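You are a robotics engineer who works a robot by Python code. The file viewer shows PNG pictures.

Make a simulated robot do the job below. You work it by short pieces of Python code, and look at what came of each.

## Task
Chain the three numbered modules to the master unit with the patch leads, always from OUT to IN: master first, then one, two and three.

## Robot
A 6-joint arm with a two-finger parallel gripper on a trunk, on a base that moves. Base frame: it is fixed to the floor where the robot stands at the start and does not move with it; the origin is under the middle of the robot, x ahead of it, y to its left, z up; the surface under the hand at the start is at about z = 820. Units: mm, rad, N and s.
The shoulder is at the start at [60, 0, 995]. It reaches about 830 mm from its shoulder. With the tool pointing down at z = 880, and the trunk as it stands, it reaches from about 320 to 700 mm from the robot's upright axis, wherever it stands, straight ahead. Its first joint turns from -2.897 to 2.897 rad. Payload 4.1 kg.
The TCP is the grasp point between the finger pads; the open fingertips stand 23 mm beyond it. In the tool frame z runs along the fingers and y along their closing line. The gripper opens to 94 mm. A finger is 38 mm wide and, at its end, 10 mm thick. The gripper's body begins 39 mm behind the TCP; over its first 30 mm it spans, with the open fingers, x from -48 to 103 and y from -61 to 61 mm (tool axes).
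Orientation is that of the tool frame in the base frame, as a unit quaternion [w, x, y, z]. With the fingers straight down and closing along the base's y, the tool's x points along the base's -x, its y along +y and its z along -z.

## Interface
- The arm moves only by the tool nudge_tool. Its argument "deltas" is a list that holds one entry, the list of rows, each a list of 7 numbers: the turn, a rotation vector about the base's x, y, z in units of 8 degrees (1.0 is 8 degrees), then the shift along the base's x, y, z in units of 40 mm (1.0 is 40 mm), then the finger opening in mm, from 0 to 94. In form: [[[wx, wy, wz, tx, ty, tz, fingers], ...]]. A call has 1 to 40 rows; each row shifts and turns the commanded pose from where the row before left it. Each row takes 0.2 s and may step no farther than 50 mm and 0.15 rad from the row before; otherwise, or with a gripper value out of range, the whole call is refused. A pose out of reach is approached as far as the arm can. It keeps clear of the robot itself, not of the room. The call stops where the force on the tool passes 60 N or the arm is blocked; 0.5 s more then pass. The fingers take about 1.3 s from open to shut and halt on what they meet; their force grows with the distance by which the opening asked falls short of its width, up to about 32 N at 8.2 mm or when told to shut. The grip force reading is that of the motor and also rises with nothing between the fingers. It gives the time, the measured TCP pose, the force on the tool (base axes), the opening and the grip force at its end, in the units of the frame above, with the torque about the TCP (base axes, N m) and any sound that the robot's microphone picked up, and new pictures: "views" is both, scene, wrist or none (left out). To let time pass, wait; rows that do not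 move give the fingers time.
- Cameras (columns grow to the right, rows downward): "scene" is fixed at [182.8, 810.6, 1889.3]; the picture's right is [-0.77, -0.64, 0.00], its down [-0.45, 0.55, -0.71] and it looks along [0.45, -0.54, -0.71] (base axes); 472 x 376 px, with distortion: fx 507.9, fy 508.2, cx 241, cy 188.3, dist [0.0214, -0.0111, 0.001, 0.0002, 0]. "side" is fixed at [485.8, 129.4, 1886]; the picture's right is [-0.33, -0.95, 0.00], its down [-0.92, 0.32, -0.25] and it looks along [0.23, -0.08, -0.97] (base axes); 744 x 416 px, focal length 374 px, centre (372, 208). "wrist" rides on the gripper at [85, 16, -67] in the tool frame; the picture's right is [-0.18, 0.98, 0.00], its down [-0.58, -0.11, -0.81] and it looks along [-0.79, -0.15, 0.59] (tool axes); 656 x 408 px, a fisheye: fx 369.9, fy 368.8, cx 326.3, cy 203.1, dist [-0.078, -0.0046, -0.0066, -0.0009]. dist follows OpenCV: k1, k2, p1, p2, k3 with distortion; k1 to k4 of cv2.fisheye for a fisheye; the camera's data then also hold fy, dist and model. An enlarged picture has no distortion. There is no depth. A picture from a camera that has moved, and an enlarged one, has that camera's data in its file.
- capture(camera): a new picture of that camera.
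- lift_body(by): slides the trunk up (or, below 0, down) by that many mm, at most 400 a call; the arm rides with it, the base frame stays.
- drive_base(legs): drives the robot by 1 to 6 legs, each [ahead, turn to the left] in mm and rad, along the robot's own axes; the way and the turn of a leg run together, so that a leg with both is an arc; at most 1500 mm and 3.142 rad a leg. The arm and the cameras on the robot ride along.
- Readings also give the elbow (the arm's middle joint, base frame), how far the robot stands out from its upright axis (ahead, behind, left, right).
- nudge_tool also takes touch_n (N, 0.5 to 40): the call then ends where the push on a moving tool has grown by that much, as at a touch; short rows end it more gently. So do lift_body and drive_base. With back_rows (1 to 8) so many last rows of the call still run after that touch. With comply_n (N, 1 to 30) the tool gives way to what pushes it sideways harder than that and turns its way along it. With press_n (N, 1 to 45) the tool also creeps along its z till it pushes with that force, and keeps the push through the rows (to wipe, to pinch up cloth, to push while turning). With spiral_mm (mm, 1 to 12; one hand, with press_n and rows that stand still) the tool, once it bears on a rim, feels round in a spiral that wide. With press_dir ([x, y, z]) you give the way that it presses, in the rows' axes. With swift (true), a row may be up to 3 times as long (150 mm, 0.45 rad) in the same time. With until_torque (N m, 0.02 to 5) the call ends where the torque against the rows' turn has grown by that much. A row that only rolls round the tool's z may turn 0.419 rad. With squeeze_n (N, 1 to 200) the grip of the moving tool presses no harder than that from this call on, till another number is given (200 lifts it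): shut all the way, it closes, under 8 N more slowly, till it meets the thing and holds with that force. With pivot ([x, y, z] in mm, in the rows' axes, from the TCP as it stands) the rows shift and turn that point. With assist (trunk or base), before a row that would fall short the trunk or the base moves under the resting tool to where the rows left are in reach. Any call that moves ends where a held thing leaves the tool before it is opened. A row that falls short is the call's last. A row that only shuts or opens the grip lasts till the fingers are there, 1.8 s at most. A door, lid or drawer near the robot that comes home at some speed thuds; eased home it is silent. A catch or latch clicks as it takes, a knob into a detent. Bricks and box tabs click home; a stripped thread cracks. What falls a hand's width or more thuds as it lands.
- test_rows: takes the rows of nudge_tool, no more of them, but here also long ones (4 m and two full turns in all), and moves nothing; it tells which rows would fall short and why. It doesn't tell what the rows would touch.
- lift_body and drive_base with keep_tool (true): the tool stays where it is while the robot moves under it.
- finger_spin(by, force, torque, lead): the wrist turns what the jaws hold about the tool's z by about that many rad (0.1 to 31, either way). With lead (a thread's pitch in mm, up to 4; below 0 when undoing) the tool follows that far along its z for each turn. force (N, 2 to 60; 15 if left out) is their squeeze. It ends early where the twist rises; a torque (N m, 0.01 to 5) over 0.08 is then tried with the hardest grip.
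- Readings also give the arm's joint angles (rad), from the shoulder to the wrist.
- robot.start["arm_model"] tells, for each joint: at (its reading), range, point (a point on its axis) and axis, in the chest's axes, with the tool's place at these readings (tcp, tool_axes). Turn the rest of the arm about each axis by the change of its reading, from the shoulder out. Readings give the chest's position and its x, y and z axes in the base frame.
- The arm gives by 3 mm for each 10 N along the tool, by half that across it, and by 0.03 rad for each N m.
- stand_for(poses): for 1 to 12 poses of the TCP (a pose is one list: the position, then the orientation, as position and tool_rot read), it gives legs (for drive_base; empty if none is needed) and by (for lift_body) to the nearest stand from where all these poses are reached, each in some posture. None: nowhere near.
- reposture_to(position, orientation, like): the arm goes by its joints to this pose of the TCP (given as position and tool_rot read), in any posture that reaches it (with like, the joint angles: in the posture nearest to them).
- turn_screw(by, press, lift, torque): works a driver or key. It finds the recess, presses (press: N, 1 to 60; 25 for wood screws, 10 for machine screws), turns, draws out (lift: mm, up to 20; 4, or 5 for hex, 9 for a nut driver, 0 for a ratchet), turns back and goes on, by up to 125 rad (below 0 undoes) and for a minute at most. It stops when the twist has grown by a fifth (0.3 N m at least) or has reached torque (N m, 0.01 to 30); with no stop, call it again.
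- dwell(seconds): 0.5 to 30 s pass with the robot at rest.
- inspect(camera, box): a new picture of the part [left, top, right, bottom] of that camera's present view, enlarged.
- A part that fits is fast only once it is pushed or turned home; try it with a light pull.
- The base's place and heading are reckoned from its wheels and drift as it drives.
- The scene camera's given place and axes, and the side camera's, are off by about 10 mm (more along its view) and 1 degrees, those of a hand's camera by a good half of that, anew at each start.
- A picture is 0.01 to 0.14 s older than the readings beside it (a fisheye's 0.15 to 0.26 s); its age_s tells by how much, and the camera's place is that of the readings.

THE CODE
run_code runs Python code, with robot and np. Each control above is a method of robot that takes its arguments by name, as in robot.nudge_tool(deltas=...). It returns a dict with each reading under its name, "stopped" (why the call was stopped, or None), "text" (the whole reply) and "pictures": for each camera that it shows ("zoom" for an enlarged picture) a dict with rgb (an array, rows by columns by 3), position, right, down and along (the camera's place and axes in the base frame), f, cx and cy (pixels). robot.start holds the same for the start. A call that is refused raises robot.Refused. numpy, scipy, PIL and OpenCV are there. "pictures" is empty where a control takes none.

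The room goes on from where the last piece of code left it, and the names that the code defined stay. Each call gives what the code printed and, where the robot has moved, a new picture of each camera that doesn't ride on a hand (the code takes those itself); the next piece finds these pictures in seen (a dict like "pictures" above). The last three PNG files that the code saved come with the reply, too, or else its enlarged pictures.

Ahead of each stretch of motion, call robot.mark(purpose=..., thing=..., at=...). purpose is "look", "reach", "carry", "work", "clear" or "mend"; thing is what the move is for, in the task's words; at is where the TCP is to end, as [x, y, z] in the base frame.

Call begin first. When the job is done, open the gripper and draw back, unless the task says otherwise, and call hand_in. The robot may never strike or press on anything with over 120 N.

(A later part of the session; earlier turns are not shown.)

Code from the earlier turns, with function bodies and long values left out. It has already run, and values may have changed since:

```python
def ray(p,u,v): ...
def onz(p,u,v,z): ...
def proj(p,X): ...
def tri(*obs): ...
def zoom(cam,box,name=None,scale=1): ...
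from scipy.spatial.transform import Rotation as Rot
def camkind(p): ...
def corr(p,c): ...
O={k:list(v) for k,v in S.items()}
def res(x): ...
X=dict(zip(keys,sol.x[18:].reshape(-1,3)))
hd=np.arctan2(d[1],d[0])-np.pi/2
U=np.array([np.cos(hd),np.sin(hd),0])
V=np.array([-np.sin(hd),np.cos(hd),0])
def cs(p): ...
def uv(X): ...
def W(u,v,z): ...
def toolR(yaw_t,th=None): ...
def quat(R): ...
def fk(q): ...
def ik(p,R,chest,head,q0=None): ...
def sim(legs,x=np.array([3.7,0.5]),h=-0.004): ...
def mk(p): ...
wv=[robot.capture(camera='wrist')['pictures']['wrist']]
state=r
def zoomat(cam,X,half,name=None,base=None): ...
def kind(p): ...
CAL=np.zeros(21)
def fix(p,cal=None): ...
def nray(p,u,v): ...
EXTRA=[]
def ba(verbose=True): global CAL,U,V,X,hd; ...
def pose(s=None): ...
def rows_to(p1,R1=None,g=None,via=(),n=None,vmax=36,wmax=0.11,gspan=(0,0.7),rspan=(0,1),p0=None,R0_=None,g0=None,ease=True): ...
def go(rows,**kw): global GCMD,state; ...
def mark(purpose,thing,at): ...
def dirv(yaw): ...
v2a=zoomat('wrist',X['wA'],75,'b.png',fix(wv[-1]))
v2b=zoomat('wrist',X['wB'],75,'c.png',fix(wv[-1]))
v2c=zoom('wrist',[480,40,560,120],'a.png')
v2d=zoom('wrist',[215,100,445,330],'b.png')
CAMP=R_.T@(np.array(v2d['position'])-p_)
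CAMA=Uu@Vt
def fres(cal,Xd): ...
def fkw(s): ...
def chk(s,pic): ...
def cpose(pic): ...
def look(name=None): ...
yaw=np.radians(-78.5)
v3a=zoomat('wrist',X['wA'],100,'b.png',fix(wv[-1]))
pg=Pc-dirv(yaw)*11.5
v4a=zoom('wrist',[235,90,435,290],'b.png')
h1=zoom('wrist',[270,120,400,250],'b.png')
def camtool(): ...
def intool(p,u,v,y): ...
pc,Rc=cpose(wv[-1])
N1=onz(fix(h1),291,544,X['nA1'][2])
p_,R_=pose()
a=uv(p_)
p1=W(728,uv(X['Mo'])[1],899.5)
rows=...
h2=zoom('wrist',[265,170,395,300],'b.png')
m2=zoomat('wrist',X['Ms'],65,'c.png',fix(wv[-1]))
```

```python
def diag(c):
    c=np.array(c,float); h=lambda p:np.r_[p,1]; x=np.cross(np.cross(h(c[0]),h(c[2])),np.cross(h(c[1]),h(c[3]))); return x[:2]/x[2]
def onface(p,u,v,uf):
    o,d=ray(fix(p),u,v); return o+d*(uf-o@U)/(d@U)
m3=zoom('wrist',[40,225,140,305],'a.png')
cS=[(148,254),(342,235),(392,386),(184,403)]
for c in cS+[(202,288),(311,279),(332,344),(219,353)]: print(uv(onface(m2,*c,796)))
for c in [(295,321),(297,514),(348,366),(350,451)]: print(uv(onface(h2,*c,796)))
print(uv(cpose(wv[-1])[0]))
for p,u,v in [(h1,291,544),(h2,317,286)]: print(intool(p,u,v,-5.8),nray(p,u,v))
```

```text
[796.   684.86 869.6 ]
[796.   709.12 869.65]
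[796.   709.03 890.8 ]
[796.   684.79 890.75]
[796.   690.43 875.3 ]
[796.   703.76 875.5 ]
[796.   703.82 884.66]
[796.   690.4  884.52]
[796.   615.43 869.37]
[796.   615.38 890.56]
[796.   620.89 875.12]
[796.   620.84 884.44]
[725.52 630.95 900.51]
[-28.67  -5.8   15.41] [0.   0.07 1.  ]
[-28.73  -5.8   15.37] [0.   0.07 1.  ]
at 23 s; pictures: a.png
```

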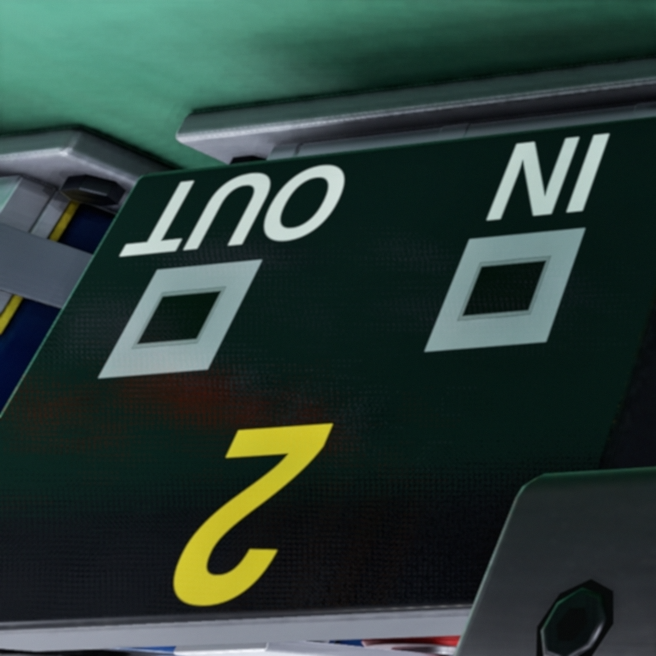

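```python
O['Ms'].append((m2,*diag(cS)))
O['2i'].append((m3,*diag([(468,239),(585,227),(547,343),(424,352)])))
O['2o'].append((m3,*diag([(157,269),(262,260),(209,370),(98,379)])))
e=(onface(h2,295,321,796)+onface(h2,297,514,796))/2+V*12.1
O['Mo'].append((h2,*proj(fix(h2),e)[0]))
ba()
uf=np.mean([X[k]@U for k in ('Mo','Ms')])
Sk=(onface(h2,295,321,uf)+onface(h2,297,514,uf))/2+V*12.1
pc,Rc=cpose(wv[-1]); print('socket',uv(Sk),'tcp',uv(pc),'rot err',np.degrees(Rot.from_matrix(toolR(0)@Rc.T).as_rotvec()))
# nose width as scale
o,A=camtool(); d1=A@nray(v4a,308,449); d2=A@nray(v4a,400,441); Rg=cpose(v4a)[1]; nz=Rg.T@[0,0,1]
for hgt in (-14,-15,-16,-17):
    a1=o+d1*(hgt-o@nz)/(d1@nz); a2=o+d2*(hgt-o@nz)/(d2@nz); d3=A@nray(h1,291,544); a3=o+d3*(hgt-o@nz)/(d3@nz)
    print(hgt,np.linalg.norm(a1-a2).round(2),uv(toolR(0)@a3))
```

```text
cost 37.0 wrist [-2.12 -9.41 -2.14] [ 0.22  0.35 -0.08] drift [ 0.98 -8.26] 0.57 hd -0.3663
Ms [795.52 694.47 880.62]
Mo [795.47 626.1  880.83]
2i [795.94 472.99 880.45]
2o [795.71 404.91 880.28]
1i [795.77 252.21 880.11]
1o [795.46 184.02 880.16]
3i [795.79  31.45 880.16]
3o [795.43 -36.71 880.1 ]
wA [739.11  47.84 829.66]
wB [695.77  39.32 829.55]
oA [603.42 146.76 829.6 ]
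oB [559.29 149.53 829.44]
yA [661.73 610.61 829.36]
yB [626.4  637.48 829.41]
p1L [796.99 282.64 930.56]
p3L [797.84  62.88 928.41]
[('2o', 0, 1.1), ('p3L', 1, 0.9), ('p3L', 2, 1.5), ('p3L', 0, 0.9), ('pML', 0, 1.2), ('p2L', 0, 2.7), ('pl3', 0, 0.9)]
socket [795.49 626.23 880.73] tcp [726.96 629.29 900.51] rot err [-0.12 -0.49  0.46]
-14 11.77 [ 32.16  -6.07 -14.12]
-15 11.95 [ 34.07  -6.39 -15.13]
-16 12.13 [ 35.97  -6.71 -16.13]
-17 12.31 [ 37.88  -7.03 -17.14]
at 23 s; pictures: none, as the robot has not moved
```

```python
def lvl(p,u,v,hgt,Rg=Rg):
    o,A=camtool(); nz=Rg.T@[0,0,1]; d=A@nray(p,u,v); a=o+d*(hgt-o@nz)/(d@nz); return uv(toolR(0)@a)
for T in (-24,-25,-26):
    print('table',T,'finger tips',lvl(h1,106,50,T+.7),lvl(h1,392,8,T+.7),'rear bottom',lvl(v4a,231,212,T+.4),lvl(v4a,384,194,T+.4))
    for H in (11,12,13,14): print('  H',H,'rear top',lvl(v4a,228,308,T+H-.4),lvl(v4a,388,286,T+H-.4),'front top',lvl(v4a,345,420,T+H-.2))
```

```text
table -24 finger tips [-16.27  -8.62 -23.23] [-16.36   8.76 -23.25] rear bottom [ -4.7   -6.98 -23.57] [ -4.34   9.14 -23.59]
  H 11 rear top [ -1.84  -7.83 -13.38] [ -2.31   8.72 -13.4 ] front top [ 23.96   0.57 -13.29]
  H 12 rear top [ -3.25  -7.48 -12.38] [ -3.71   8.81 -12.4 ] front top [ 22.16   0.79 -12.29]
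  H 13 rear top [ -4.65  -7.13 -11.37] [ -5.11   8.91 -11.39] front top [ 20.35   1.01 -11.28]
  H 14 rear top [ -6.06  -6.79 -10.37] [ -6.51   9.   -10.39] front top [ 18.55   1.23 -10.27]
table -25 finger tips [-15.23  -8.94 -24.23] [-15.33   8.68 -24.25] rear bottom [ -3.52  -7.27 -24.58] [ -3.15   9.06 -24.6 ]
  H 11 rear top [ -0.43  -8.17 -14.39] [ -0.91   8.62 -14.41] front top [ 25.77   0.35 -14.3 ]
  H 12 rear top [ -1.84  -7.83 -13.38] [ -2.31   8.72 -13.4 ] front top [ 23.96   0.57 -13.29]
  H 13 rear top [ -3.25  -7.48 -12.38] [ -3.71   8.81 -12.4 ] front top [ 22.16   0.79 -12.29]
  H 14 rear top [ -4.65  -7.13 -11.37] [ -5.11   8.91 -11.39] front top [ 20.35   1.01 -11.28]
table -26 finger tips [-14.2   -9.25 -25.23] [-14.3    8.6  -25.25] rear bottom [ -2.34  -7.56 -25.58] [ -1.97   8.98 -25.6 ]
  H 11 rear top [  0.97  -8.52 -15.39] [  0.49   8.52 -15.41] front top [ 27.57   0.13 -15.31]
  H 12 rear top [ -0.43  -8.17 -14.39] [ -0.91   8.62 -14.41] front top [ 25.77   0.35 -14.3 ]
  H 13 rear top [ -1.84  -7.83 -13.38] [ -2.31   8.72 -13.4 ] front top [ 23.96   0.57 -13.29]
  H 14 rear top [ -3.25  -7.48 -12.38] [ -3.71   8.81 -12.4 ] front top [ 22.16   0.79 -12.29]
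at 23 s; pictures: none, as the robot has not moved
```

```python
def step_to(pt,Rt,**kw):
    # pt, Rt in the camera's reckoning of the tool pose; rows are relative
    pc,Rc=cpose(wv[-1]); return rows_to(pt,Rt,p0=pc,R0_=Rc,**kw)
sk=uv(Sk)
pt=W(sk[0]-34-4,sk[1]+0.35,sk[2]+18.5)
mark('carry','white patch lead to master OUT',pt)
go(step_to(pt,toolR(0),g=0,n=4))
look()
h3=zoom('wrist',[295,190,375,270],'b.png')
m4=zoomat('wrist',X['Ms'],75,'c.png',fix(wv[-1]))
pc,Rc=cpose(wv[-1]); print(uv(pc),uv(pt),np.degrees(Rot.from_matrix(toolR(0)@Rc.T).as_rotvec()))
print(proj(fix(h3),[Sk-V*12.1+[0,0,10.6],Sk-V*6.7+[0,0,4.65]]),proj(fix(m4),X['Ms']))
```

```text
t 24.1 uvz [759.8  626.53 899.8 ] F(uvz) [-0.14 -1.02 -1.2 ] gap 15.9 32.5 stopped: None
["joints allow a turn about the tool's z of: [2.443, -3.491]"]
[758.   625.28 898.92] [757.49 626.58 899.23] [-0.05  0.09 -0.09]
[[212.99 456.6 ]
 [299.61 358.27]] [[269.38 330.18]]
at 24 s; pictures: scene, side, b.png, c.png
```

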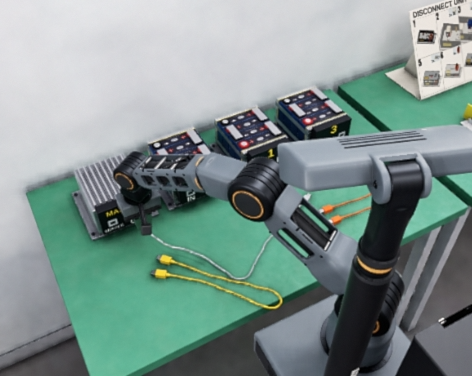

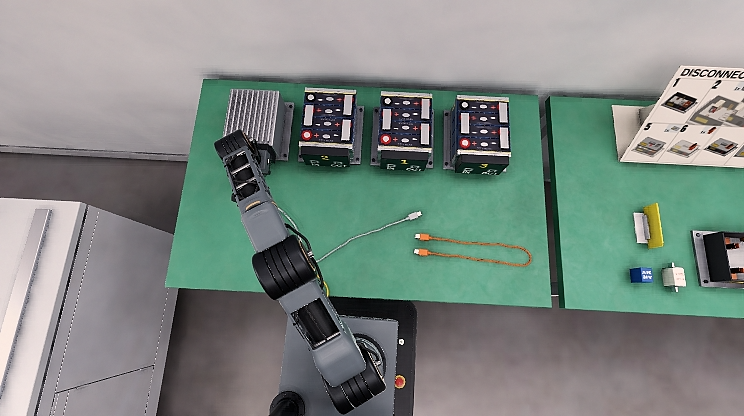

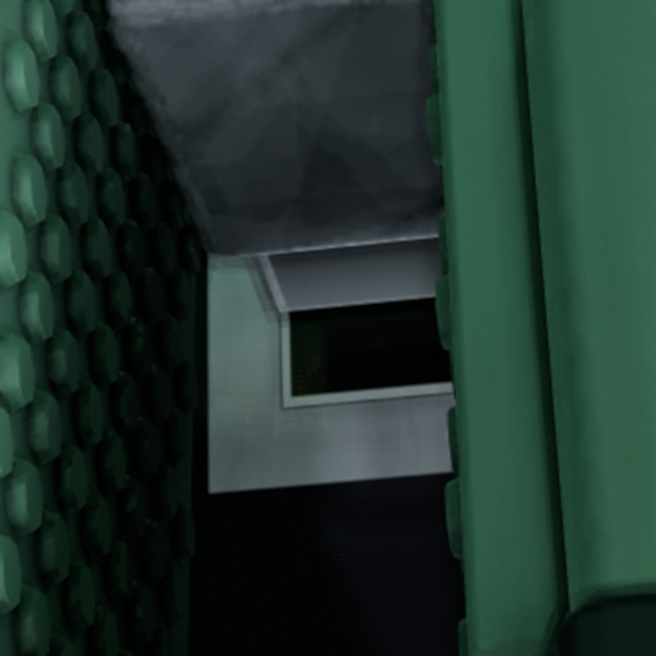

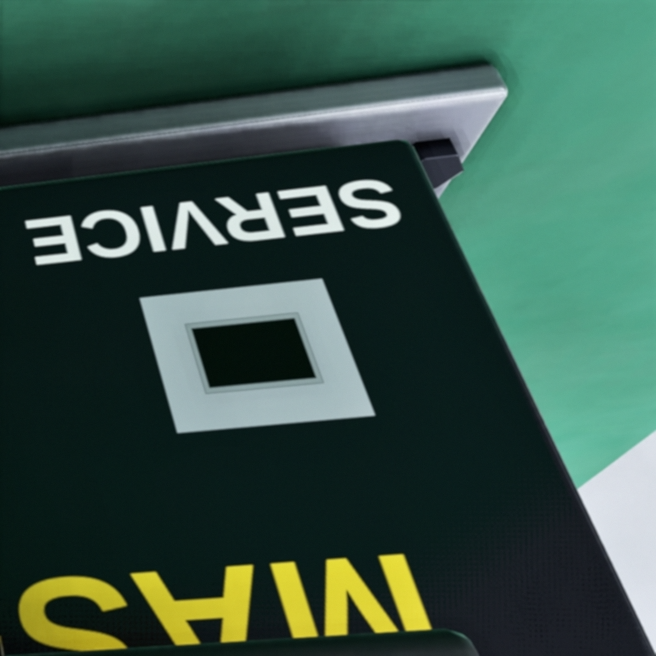

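```python
cS2=[(139,297),(322,278),(376,415),(177,434)]
for uf_ in (792,795.5,799):
    a=[uv(onface(m2,*c,uf_)) for c in cS]; b=[uv(onface(m4,*c,uf_)) for c in cS2]
    a2=uv(onface(h2,297,514,uf_)); b2=uv(onface(h3,210,493,uf_))
    print(uf_,'view1',np.mean(a,0),(a[1][1]+a[2][1]-a[0][1]-a[3][1])/2,(a[2][2]+a[3][2]-a[0][2]-a[1][2])/2,a2,a[3][1]-a2[1])
    print(uf_,'view2',np.mean(b,0),(b[1][1]+b[2][1]-b[0][1]-b[3][1])/2,(b[2][2]+b[3][2]-b[0][2]-b[1][2])/2,b2,b[3][1]-b2[1])
print(uv(fkw(state)[0]),uv(pose()[0]),uv(cpose(wv[-1])[0]), [w['age_s'] for w in (m2,h2,m4,h3)])
print(nray(h3,281,312),nray(h2,317,286))
for uf_ in (792,795.5,799): print(uf_,'hole top corner',uv(onface(h3,292,397,uf_)))
for hg in (-13.5,-14.5,-15.5): print(uv(pc)+lvl(h3,281,312,hg))
```

```text
792 view1 [792.   693.39 882.52] 23.365427849910247 20.379778140528856 [792.   614.78 892.52] 66.89800795920792
792 view2 [792.   690.06 885.54] 22.496057654734784 19.669986790341284 [792.   614.63 895.19] 64.15422403699381
795.5 view1 [795.5  694.46 880.94] 23.88054472856811 20.829073046272754 [795.5  614.11 891.17] 68.37284904792
795.5 view2 [795.5  691.43 883.74] 23.109318065566583 20.20620626333681 [795.5  613.93 893.65] 65.90311917201484
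799 view1 [799.   695.52 879.37] 24.395661607226145 21.27836795201665 [799.   613.44 889.81] 69.84769013663185
799 view2 [799.   692.79 881.94] 23.722578476398382 20.742425736332336 [799.   613.24 892.12] 67.65201430703576
[759.75 627.06 900.28] [759.8  626.53 899.8 ] [758.   625.28 898.92] [0.224, 0.224, 0.227, 0.227]
[0.   0.07 1.  ] [0.   0.07 1.  ]
792 hole top corner [792.   619.56 889.6 ]
795.5 hole top corner [795.5  619.   887.91]
799 hole top corner [799.   618.44 886.23]
[789.35 619.4  885.31]
[791.26 619.08 884.3 ]
[793.16 618.76 883.29]
at 24 s; pictures: none, as the robot has not moved
```

```python
def settle():
    global state
    state=robot.dwell(seconds=0.5); return state
settle(); look()
h4=zoom('wrist',[295,190,375,270],'b.png')
m5=zoomat('wrist',X['Ms'],75,'c.png',fix(wv[-1]))
pc,Rc=cpose(wv[-1]); print(state['time_s'],uv(pc),uv(pose()[0]),uv(fkw(state)[0]),np.degrees(Rot.from_matrix(toolR(0)@Rc.T).as_rotvec()))
print(proj(fix(h4),[Sk-V*12.1+[0,0,10.6],Sk-V*6.7+[0,0,4.65]]),proj(fix(m5),X['Ms']))
```

```text
24.6 [757.68 625.26 898.95] [759.57 626.55 899.8 ] [759.49 626.93 899.78] [-0.02  0.17 -0.11]
[[214.03 457.25]
 [300.44 359.06]] [[268.37 326.7 ]]
at 25 s; pictures: scene, side, b.png, c.png
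```

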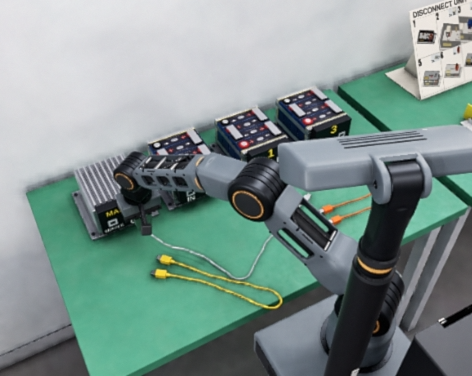

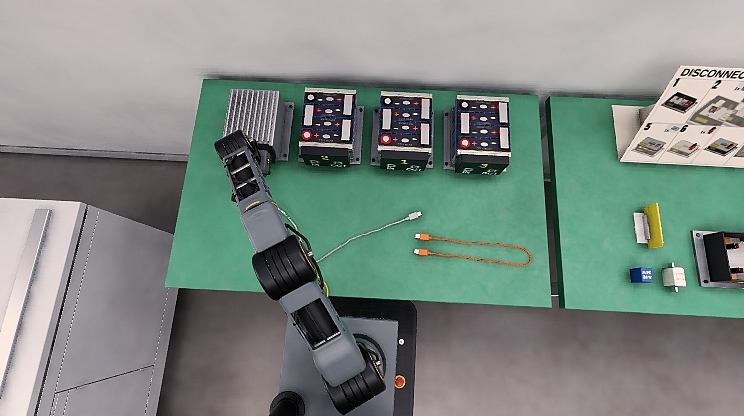

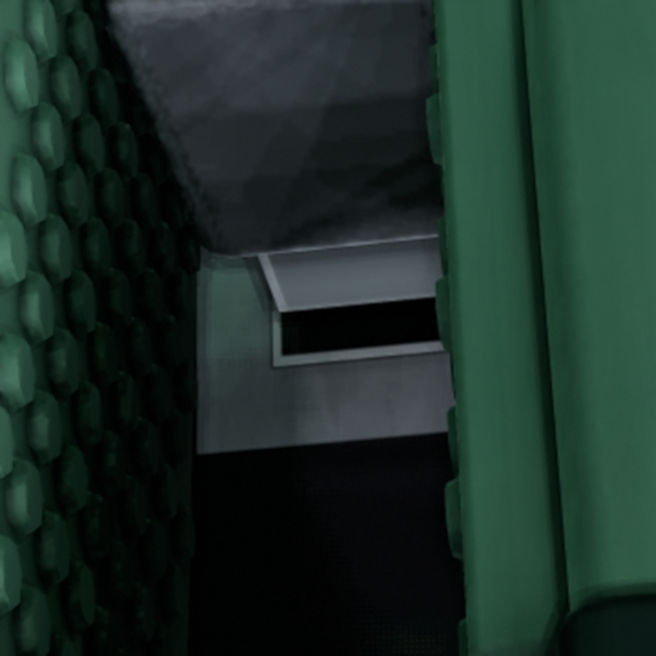

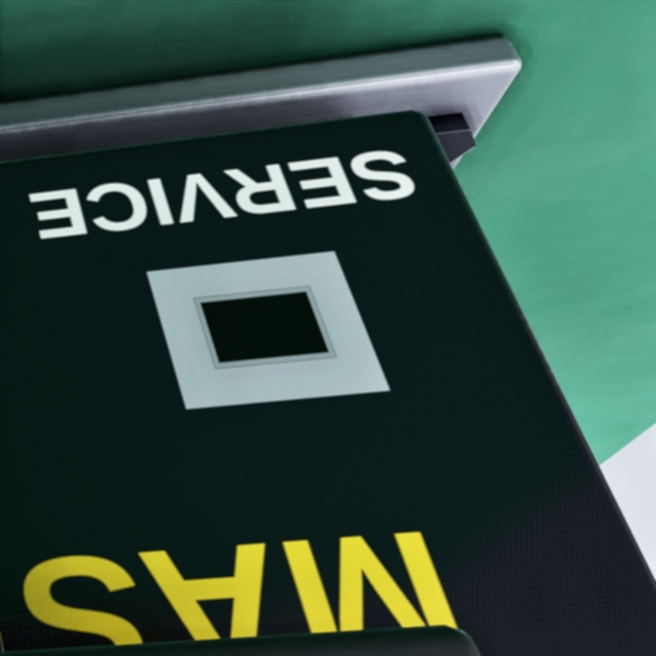

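```python
cS3=[(147,271),(335,251),(390,390),(186,409)]
for uf_ in (793.5,795.5,797.5):
    b=[uv(onface(m5,*c,uf_)) for c in cS3]; b2=uv(onface(h4,197,454,uf_))
    print(uf_,np.mean(b,0),round((b[1][1]+b[2][1]-b[0][1]-b[3][1])/2,2),round((b[2][2]+b[3][2]-b[0][2]-b[1][2])/2,2),b2,round(b[3][1]-b2[1],2),'hole corner',uv(onface(h4,283,355,uf_)))
for hg in (-13.5,-14.5,-15.5): print(uv(pc)+lvl(h4,281,312,hg))
```

```text
793.5 [793.5  692.91 881.75] 23.59 20.57 [793.5  613.5  891.93] 67.56 hole corner [793.5  618.79 886.  ]
795.5 [795.5  693.72 880.69] 23.95 20.89 [795.5  613.09 891.02] 68.6 hole corner [795.5  618.46 884.99]
797.5 [797.5  694.53 879.62] 24.31 21.21 [797.5  612.69 890.1 ] 69.63 hole corner [797.5  618.14 883.99]
[789.03 619.38 885.34]
[790.94 619.06 884.33]
[792.85 618.74 883.32]
at 25 s; pictures: none, as the robot has not moved
```

```python
def shift(d,g,n): return [[0,0,0,*[float(a) for a in np.array(d)/40/n],g] for i in range(n)]
pstart=pose()[0]
mark('work','white patch lead into master OUT',pstart+U*16.5)
go(shift(U*19,0,8)+[[0,0,0,0,0,0,0]],touch_n=12)
print('travel',uv(pose()[0]-pstart),state['ft_torque'])
look('a.png'); h5=zoom('wrist',[270,140,400,270],'b.png')
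```

```text
t 26.7 uvz [773.09 625.95 899.2 ] F(uvz) [0.51 2.02 0.6 ] gap 15.9 31.6 stopped: stopped in row 8: the force on the tool changed by as much as was asked; the commanded pose now lies on the row's line, as far along as the tool got
["joints allow a turn about the tool's z of: [2.443, -3.491]", "stopped in row 8: the force on the tool changed by as much as was asked; the commanded pose now lies on the row's line, as far along as the tool got"]
travel [13.51 -0.6  -0.6 ] [0.02, -0.06, 0.07]
at 27 s; pictures: scene, side, a.png, b.png
```

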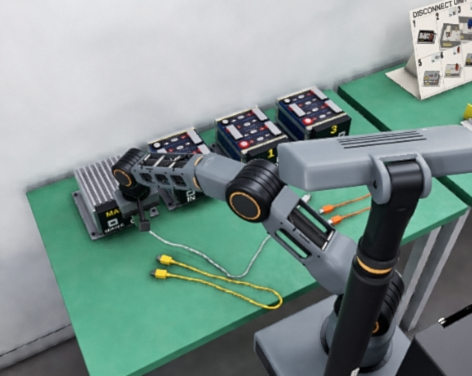

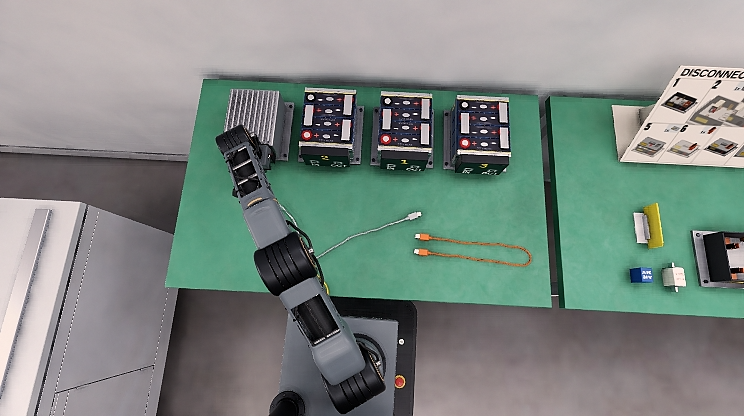

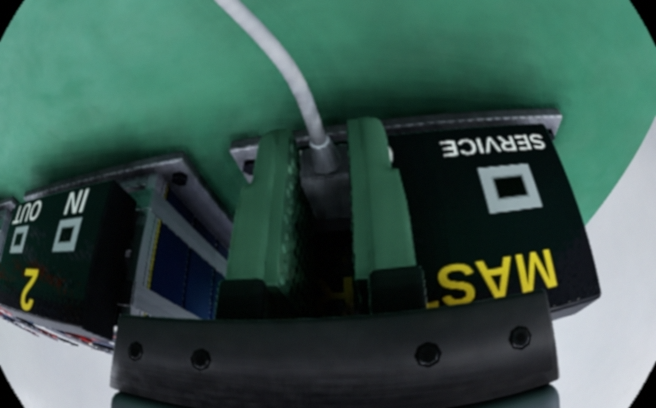

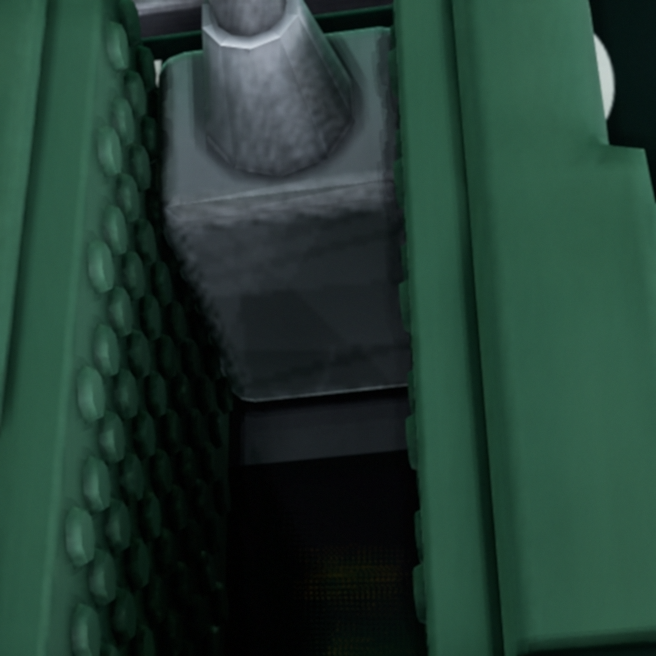

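```python
mark('work','white patch lead into master OUT',pstart+U*16.5)
go([[0,0,0,0,0,0,0]]*5,press_n=20,press_dir=[float(a) for a in U])
print('travel',uv(pose()[0]-pstart),state['ft_torque'])
look('a.png'); h6=zoom('wrist',[270,140,400,270],'b.png')
```

```text
t 27.9 uvz [773.85 627.31 900.2 ] F(uvz) [-19.26  -0.32   1.1 ] gap 15.9 31.6 stopped: None
['mean force: [-13.47, 4.78, 1.2]', "joints allow a turn about the tool's z of: [2.443, -3.491]", 'heard: snap']
travel [14.27  0.76  0.4 ] [0.11, 0.25, -0.03]
at 28 s; pictures: scene, side, a.png, b.png
```

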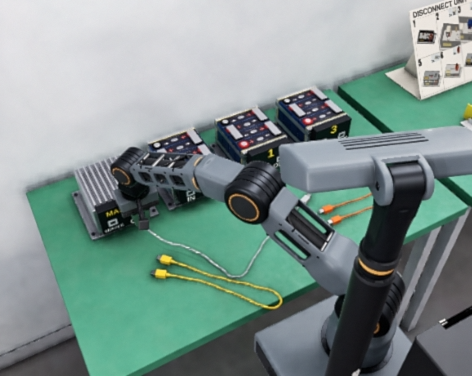

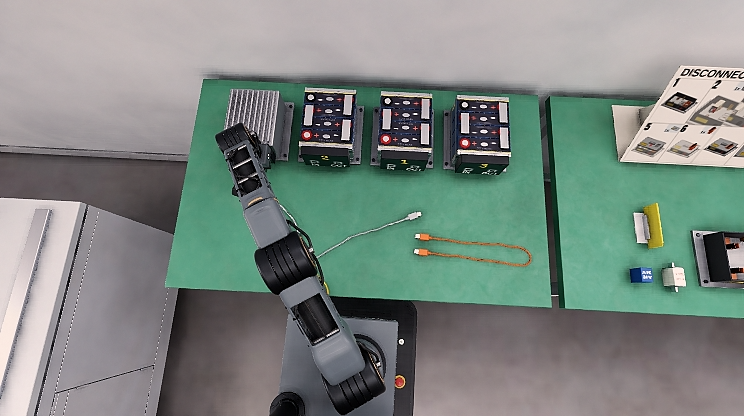

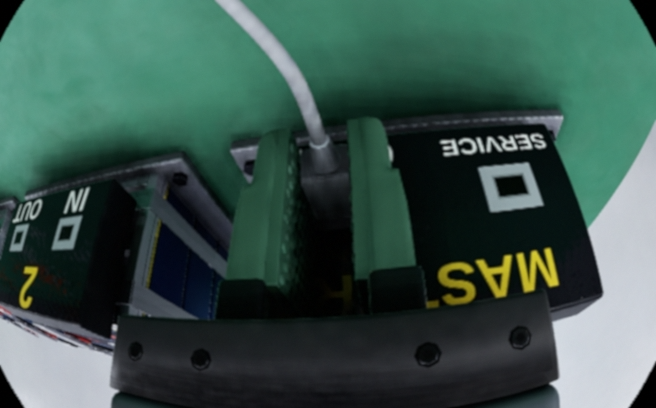

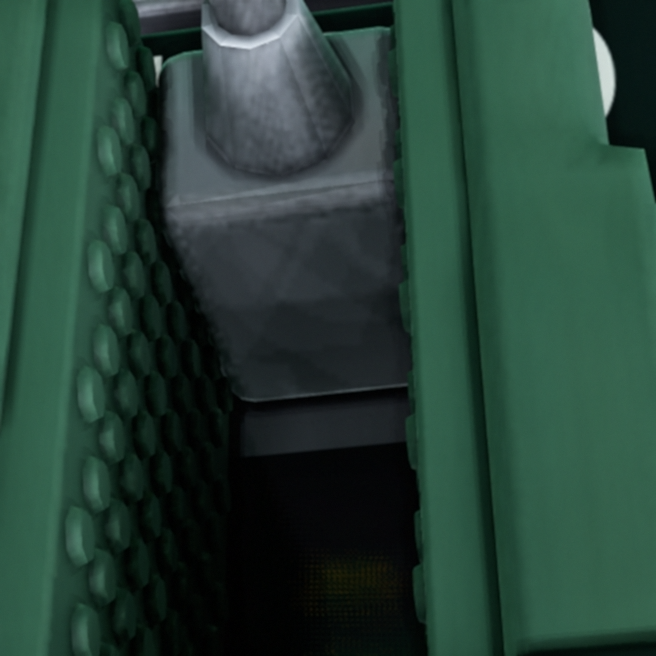

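```python
ph=pose()[0]
mark('work','white patch lead, light pull at master OUT',ph)
Z=[0,0,0,0,0,0,0]
go(shift(-U*2.5,0,1)+[Z,Z]); print(uv(pose()[0]-ph))
```

```text
t 28.6 uvz [773.66 627.24 900.1 ] F(uvz) [-12.36   1.79   0.8 ] gap 15.9 32.0 stopped: None
['mean force: [-10.1, 6.38, 0.39]', "joints allow a turn about the tool's z of: [2.443, -3.491]"]
[-0.19 -0.07 -0.1 ]
at 29 s; pictures: scene, side
```

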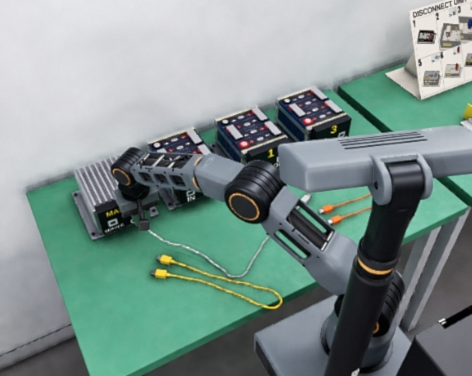

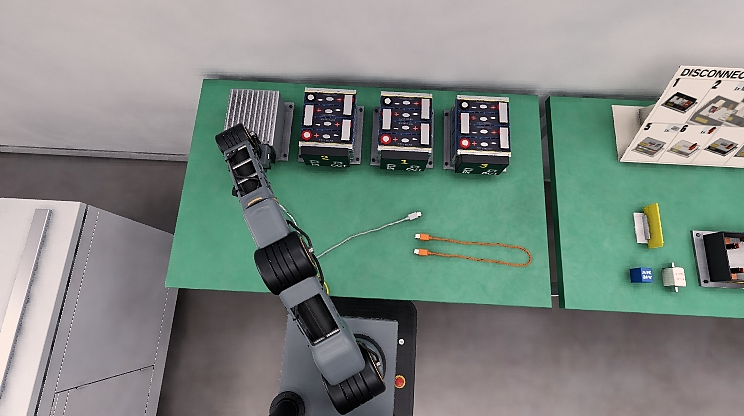

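```python
go(shift(-U*5.2,0,2)+[Z,Z]); print(uv(pose()[0]-ph))
look(); h7=zoom('wrist',[270,140,400,270],'b.png')
```

```text
t 29.5 uvz [773.48 627.17 899.8 ] F(uvz) [ 1.07  3.62 -0.5 ] gap 15.9 32.3 stopped: None
['mean force: [1.22, 2.9, 0.11]', "joints allow a turn about the tool's z of: [2.443, -3.491]"]
[-0.37 -0.14 -0.4 ]
at 30 s; pictures: scene, side, b.png
```

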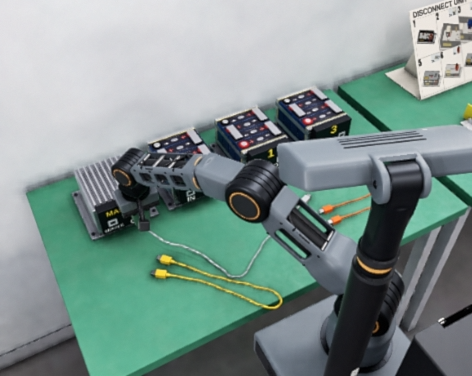

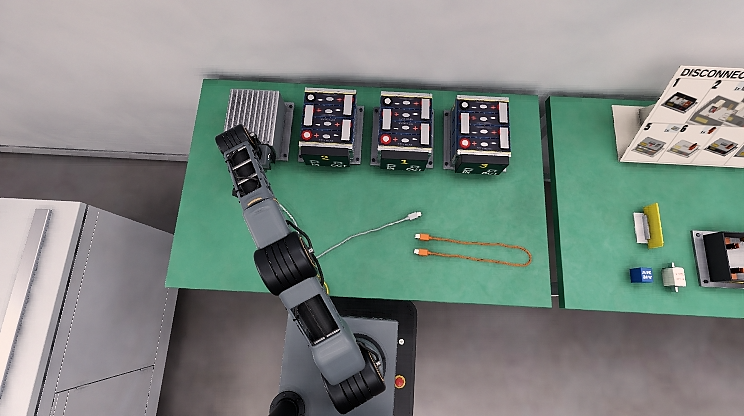

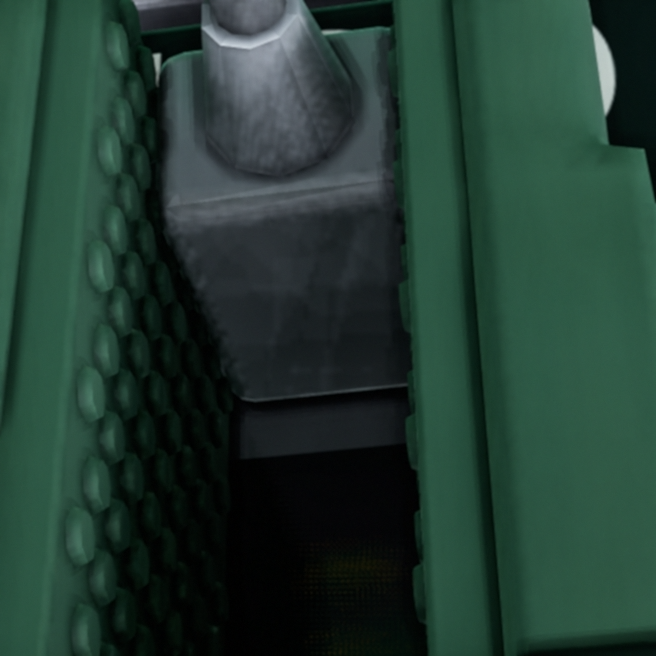

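```python
go(shift(-U*1.8,0,1)+[Z,Z]); print(uv(pose()[0]-ph), uv(state['mean force']))
look(); h7=zoom('wrist',[270,140,400,270],'b.png')
sB=zoom('side',[385,200,445,234],'a.png')
```

```text
t 30.2 uvz [773.35 627.22 899.7 ] F(uvz) [3.41 2.27 0.2 ] gap 15.9 32.1 stopped: None
['mean force: [3.23, 0.36, -0.1]', "joints allow a turn about the tool's z of: [2.443, -3.491]"]
[-0.5  -0.09 -0.5 ] [ 2.89  1.49 -0.1 ]
at 30 s; pictures: scene, side, b.png, a.png
```

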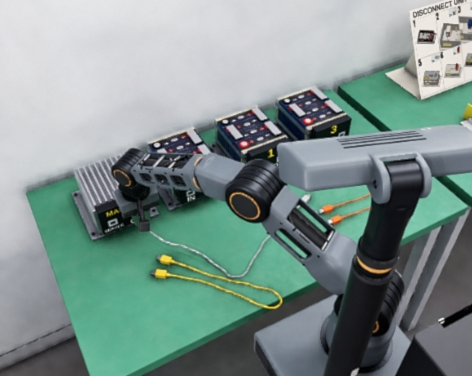

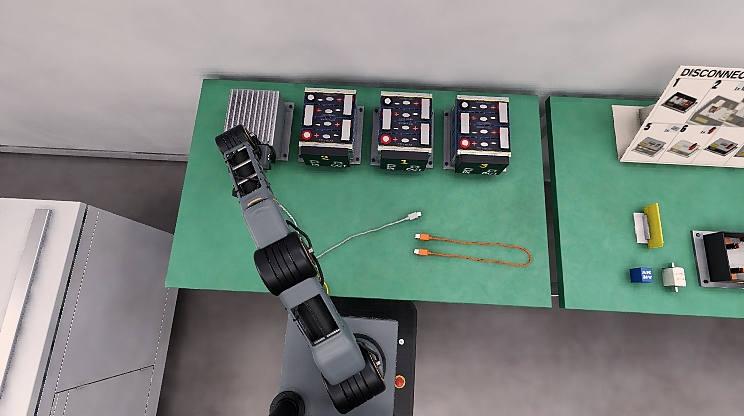

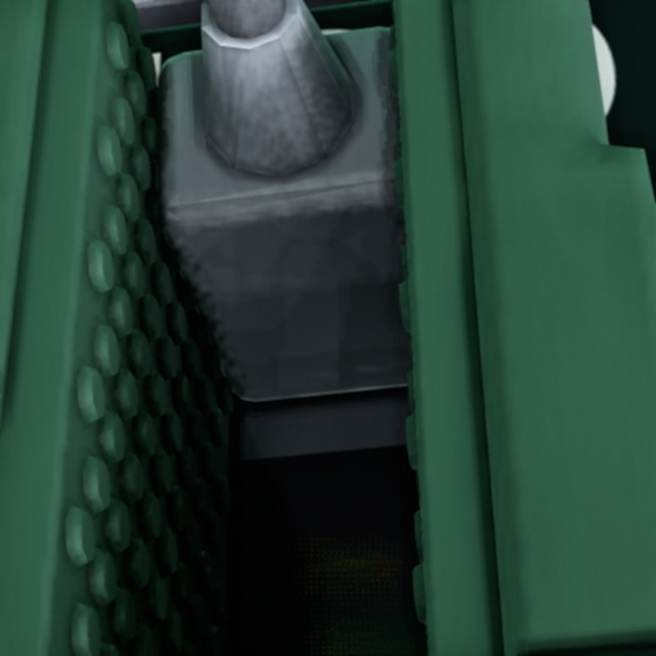

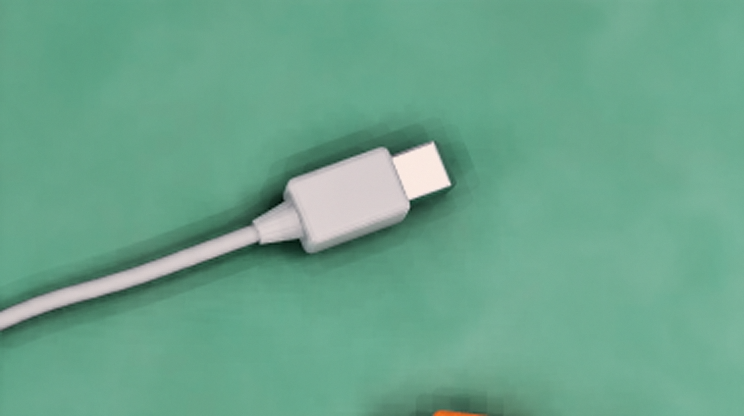

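```python
m6=zoom('wrist',[0,190,100,280],'a.png'); m7=zoom('wrist',[455,135,565,245],'b.png')
stale=[v2a,v2b,v2c,v2d,v3a,m2,m3,h2]
for k in O: O[k]=[o for o in O[k] if not any(o[0] is s_ for s_ in stale)]
O['nA1'].append((v4a,308,449));O['nA2'].append((v4a,400,441))
O['wA'].append((v4a,*diag([(228,308),(388,286),(411,413),(274,425)])))
O['Ms'].append((m5,*diag(cS3)))
e=onface(h4,197,454,796)+V*12-[0,0,10.5]; O['Mo'].append((h4,*proj(fix(h4),e)[0]))
EXTRA[:]=[fres,lambda cal,Xd:[(Xd['wA'][2]-831.7)/0.7]]
ba()
def plug_from(p,body,nose,ztop=None):
    ztop=X['wA'][2] if ztop is None else ztop; q=fix(p)
    B=np.array([onz(q,*c,ztop) for c in body]); N=np.array([onz(q,*c,ztop-2.5) for c in nose]); c=B.mean(0)
    a=uv((B[1]+B[2]-B[0]-B[3])/2); b=uv(N.mean(0)-c)
    print('centre',uv(c),'yaw',np.degrees(np.arctan2(a[1],a[0])).round(1),np.degrees(np.arctan2(b[1],b[0])).round(1),'len',np.hypot(*a[:2]).round(1),np.hypot(*b[:2]).round(1))
    return c,(np.arctan2(a[1],a[0])+np.arctan2(b[1],b[0]))/2
cB,yB=plug_from(sB,[(286,183),(388,145),(408,202),(307,240)],[(434,142),(452,187)])
```

```text
cost 31.1 wrist [-2.17 -8.98 -2.22] [ 0.19  0.4  -0.12] drift [ 1.51 -8.19] 0.57 hd -0.3653
Ms [795.14 692.54 881.66]
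Mo [795.07 624.43 881.93]
2i [795.81 471.76 881.54]
2o [795.42 403.74 881.38]
1i [795.45 251.4  881.29]
1o [795.13 183.37 881.34]
3i [795.45  31.18 881.33]
3o [795.09 -36.82 881.28]
wA [738.87  47.68 831.2 ]
wB [695.62  39.06 830.99]
oA [603.5  146.21 831.02]
oB [559.48 148.97 830.86]
yA [661.67 608.94 830.78]
yB [626.44 635.75 830.82]
p1L [796.65 281.81 931.66]
p3L [797.5   62.56 929.51]
[('2o', 0, 1.1), ('p3L', 1, 0.9), ('p3L', 2, 1.5), ('p3L', 0, 0.9), ('pML', 0, 1.2), ('p2L', 0, 2.7)]
centre [663.57 180.31 831.2 ] yaw -66.1 -69.3 len 26.0 24.4
at 30 s; pictures: a.png, b.png
```

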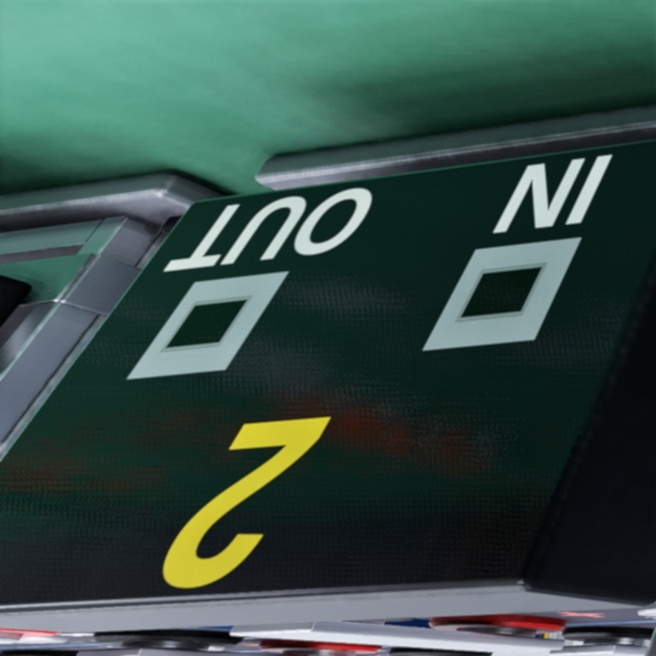

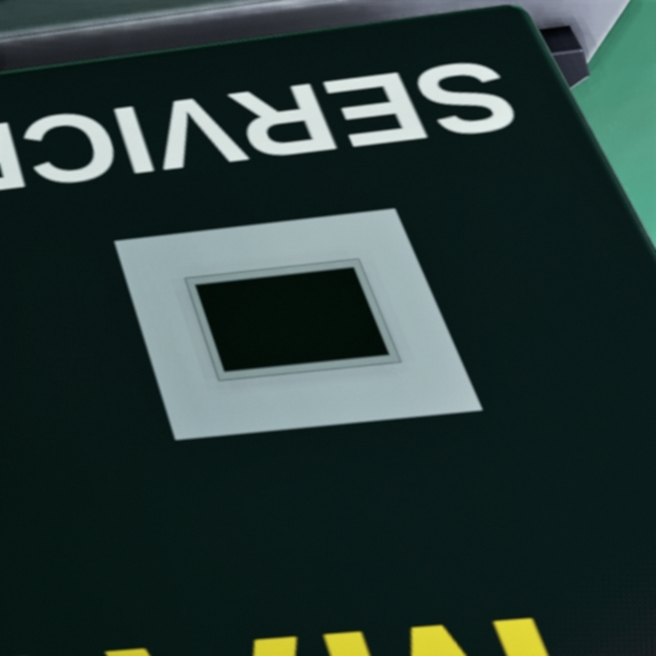

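```python
O['2i'].append((m6,*diag([(475,248),(581,237),(534,341),(422,351)])))
O['2o'].append((m6,*diag([(194,282),(289,271),(225,371),(127,380)])))
O['Ms'].append((m7,*diag([(114,240),(396,208),(483,410),(175,440)])))
ba(False); print('hd',hd,[ (k,uv(X[k])) for k in ('1i','1o','2i','2o','3i')])
cB,yB=plug_from(sB,[(286,183),(388,145),(408,202),(307,240)],[(434,142),(452,187)])
ZG=843.8; BACK=11.5
def still(g,n=2): return [[0,0,0,0,0,0,float(g)]]*n
def release(thing):
    global state
    mark('clear',thing,pose()[0]); go([[0,0,0,0,0,0,32.]]); look()
def hover(c,yaw,thing,via,rspan=(0.25,0.9),h=17,g=32):
    pt=c-dirv(yaw)*BACK; pt[2]=ZG+h
    rows=step_to(pt,toolR(yaw),g=g,via=list(via)+[pt+[0,0,32]-dirv(yaw)*6],rspan=rspan)
    rows=rows+still(g); t=robot.test_rows(deltas=[rows])['text']; print(len(rows),t)
    assert 'every row' in t
    mark('reach',thing,pt-[0,0,h]); go(rows); look('a.png'); print('at',uv(cpose(wv[-1])[0]),'want',uv(pt))
    return zoom('wrist',[235,60,435,260],'b.png')
release('white patch lead at master OUT')
a=uv(cpose(wv[-1])[0])
vb=hover(cB,yB,'white patch lead, second plug',[W(a[0]-8,a[1],a[2]+24),W(a[0]-35,a[1]-45,942),W(680,330,930)])
```

```text
hd -0.36310267057629675 [('1i', array([795.78, 250.14, 881.1 ])), ('1o', array([795.48, 182.04, 881.18])), ('2i', array([796.05, 470.71, 880.99])), ('2o', array([795.85, 402.69, 880.89])), ('3i', array([795.79,  29.69, 881.18]))]
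centre [663.74 178.99 831.18] yaw -66.2 -69.3 len 26.1 24.4
t 31.0 uvz [773.12 622.48 899.5 ] F(uvz) [ 0.13 -0.06 -0.6 ] gap 32.0 0.1 stopped: None
['mean force: [2.11, -0.36, -0.12]', "joints allow a turn about the tool's z of: [2.443, -3.491]"]
24 every row is in reach
t 35.9 uvz [659.52 191.96 862.8 ] F(uvz) [-0.11  0.28 -0.5 ] gap 32.0 0.1 stopped: None
['mean force: [-0.08, -0.4, 0.24]', "joints allow a turn about the tool's z of: [1.92, -4.014]"]
at [659.81 193.35 861.29] want [659.39 189.64 860.8 ]
at 36 s; pictures: scene, side, a.png, b.png
```

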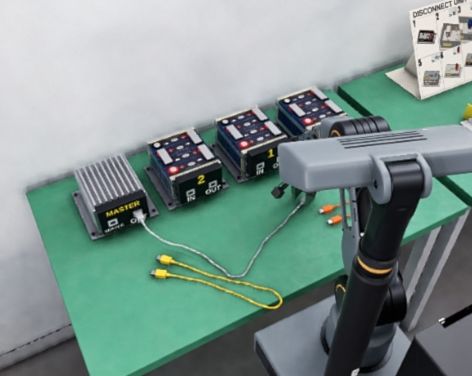

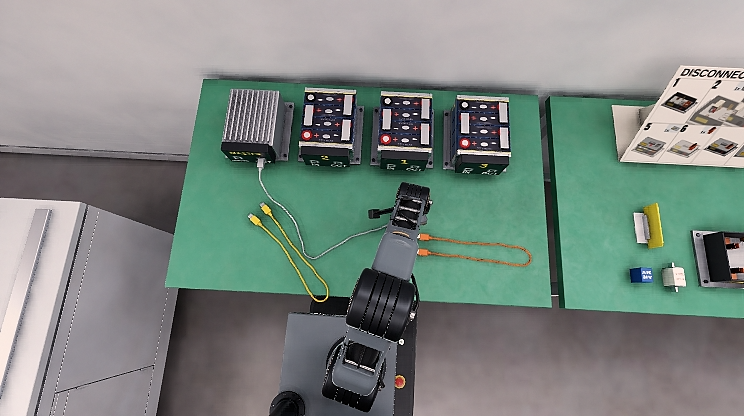

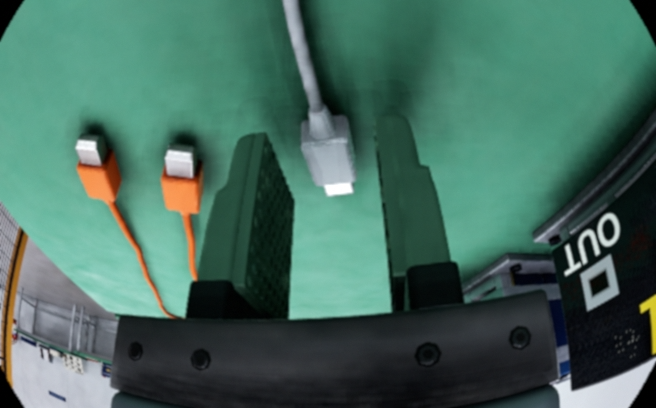

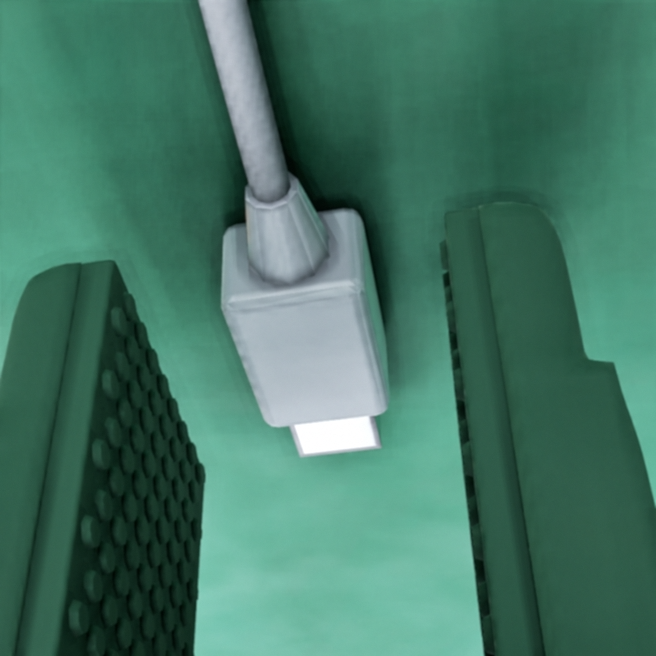

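```python
old=cpose(v4a)[0].copy()
dC=np.array([85.,16,-67])-CAMP; CAMP=CAMP+dC; CAL[12:15]-=CAMA.T@dC
EXTRA[:]=[fres,lambda cal,Xd:[(Xd['wA'][2]-(cpose(v4a)[0][2]-12.0))/0.7]]
ba(); ZG=cpose(v4a)[0][2]+0.2; print('ZG',ZG)
def lv(p,u,v,hgt):
    Rg=cpose(p)[1]; o,A=camtool(); o=Rg@o; d=Rg@A@nray(p,u,v); a=o+d*(hgt-o[2])/d[2]
    f=-Rg[:,0].copy(); f[2]=0; f/=np.linalg.norm(f); l=np.cross([0,0,1],f); return np.array([a@f,a@l,a[2]])
def meas(p,nose,rear,hg):
    n=[lv(p,*c,hg) for c in nose]; b=[lv(p,*c,hg+2.1) for c in rear]; N=np.mean(n,0); B=np.mean(b,0); e=n[1]-n[0]
    print('hg',round(hg,1),'nose',N,'w',np.linalg.norm(e).round(2),'rear',B,'w',np.linalg.norm(b[1]-b[0]).round(2),'len',np.linalg.norm((N-B)[:2]).round(2),'yaw',np.degrees(np.arctan2((N-B)[1],(N-B)[0])).round(1),np.degrees(np.arctan2(-e[0],e[1])).round(1))
    return N,B
meas(v4a,[(308,449),(400,441)],[(228,308),(388,286)],-14.5)
h=cpose(vb)[0][2]-cpose(v4a)[0][2]
for dh in (-1,0,1): meas(vb,[(300,457),(381,448)],[(222,307),(362,287)],-14.5-h+dh)
print(uv(cpose(vb)[0]),uv(pose()[0]),uv(fkw(state)[0]))
```

```text
cost 33.2 wrist [-2.13 -7.46 -2.19] [ 0.25  0.46 -0.21] drift [ 2.12 -8.06] 0.5 hd -0.3646
Ms [795.91 692.43 882.17]
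Mo [795.92 624.07 882.77]
2i [796.47 471.75 881.8 ]
2o [796.32 403.74 881.68]
1i [796.27 251.2  881.9 ]
1o [795.97 183.15 881.99]
3i [796.22  30.93 881.99]
3o [795.87 -37.1  881.95]
wA [739.3   47.31 832.25]
wB [696.37  38.74 831.89]
oA [604.17 146.02 831.9 ]
oB [560.17 148.79 831.75]
yA [662.39 608.7  831.53]
yB [627.19 635.52 831.58]
p1L [797.47 281.65 932.25]
p3L [798.22  62.39 930.3 ]
[('2o', 0, 1.0), ('p3L', 1, 0.9), ('p3L', 2, 1.5), ('p3L', 0, 0.9), ('pML', 0, 1.2), ('p2L', 0, 2.8)]
ZG 844.1988978313159
hg -14.5 nose [ 33.46   0.52 -14.5 ] w 12.1 rear [ -3.79   0.64 -12.4 ] w 16.64 len 37.25 yaw -0.2 -1.4
hg -33.1 nose [ 38.24  -1.23 -33.09] w 12.04 rear [  0.72  -1.69 -30.99] w 16.77 len 37.52 yaw 0.7 0.3
hg -32.1 nose [ 36.71  -1.05 -32.09] w 11.9 rear [ -0.41  -1.49 -29.99] w 16.58 len 37.12 yaw 0.7 0.3
hg -31.1 nose [ 35.18  -0.86 -31.09] w 11.76 rear [ -1.54  -1.3  -28.99] w 16.38 len 36.72 yaw 0.7 0.3
[660.48 191.33 861.59] [659.23 192.97 862.8 ] [660.29 191.83 861.49]
at 36 s; pictures: none, as the robot has not moved
```

```python
def descend(fwd,lat,down,dyaw,thing,g=28):
    pc,Rc=cpose(wv[-1]); f=-Rc[:,0].copy(); f[2]=0; f/=np.linalg.norm(f); l=np.cross([0,0,1],f)
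    yw=np.arctan2(f@V,f@U)+np.radians(dyaw); pt=pc+f*fwd+l*lat-[0,0,down]
    mark('reach',thing,pt)
    go(step_to(pt,toolR(yw),g=g,n=4,via=[pc+f*fwd*.8+l*lat*.8-[0,0,down*.5]]),touch_n=3)
    go([[0,0,0,0,0,0,0.]]); look('a.png'); print(uv(cpose(wv[-1])[0]),uv(pt))
    return zoom('wrist',[270,120,400,250],'b.png')
hb=descend(2.1,-1.5,17.7,0.9,'white patch lead, second plug')
```

```text
t 37.6 uvz [659.73 190.81 845.  ] F(uvz) [ 0.12  0.26 -0.4 ] gap 27.7 0.1 stopped: stopped in row 4: the force on the tool changed by as much as was asked; the commanded pose now lies on the row's line, as far along as the tool got
["joints allow a turn about the tool's z of: [1.92, -3.84]", "stopped in row 4: the force on the tool changed by as much as was asked; the commanded pose now lies on the row's line, as far along as the tool got"]
t 38.6 uvz [659.7 190.9 845. ] F(uvz) [-0.15 -0.16  0.8 ] gap 15.8 32.4 stopped: None
['mean force: [0.26, -0.32, 0.35]', "joints allow a turn about the tool's z of: [1.92, -3.84]"]
[660.68 188.53 844.37] [659.89 188.82 843.89]
at 39 s; pictures: scene, side, a.png, b.png
```

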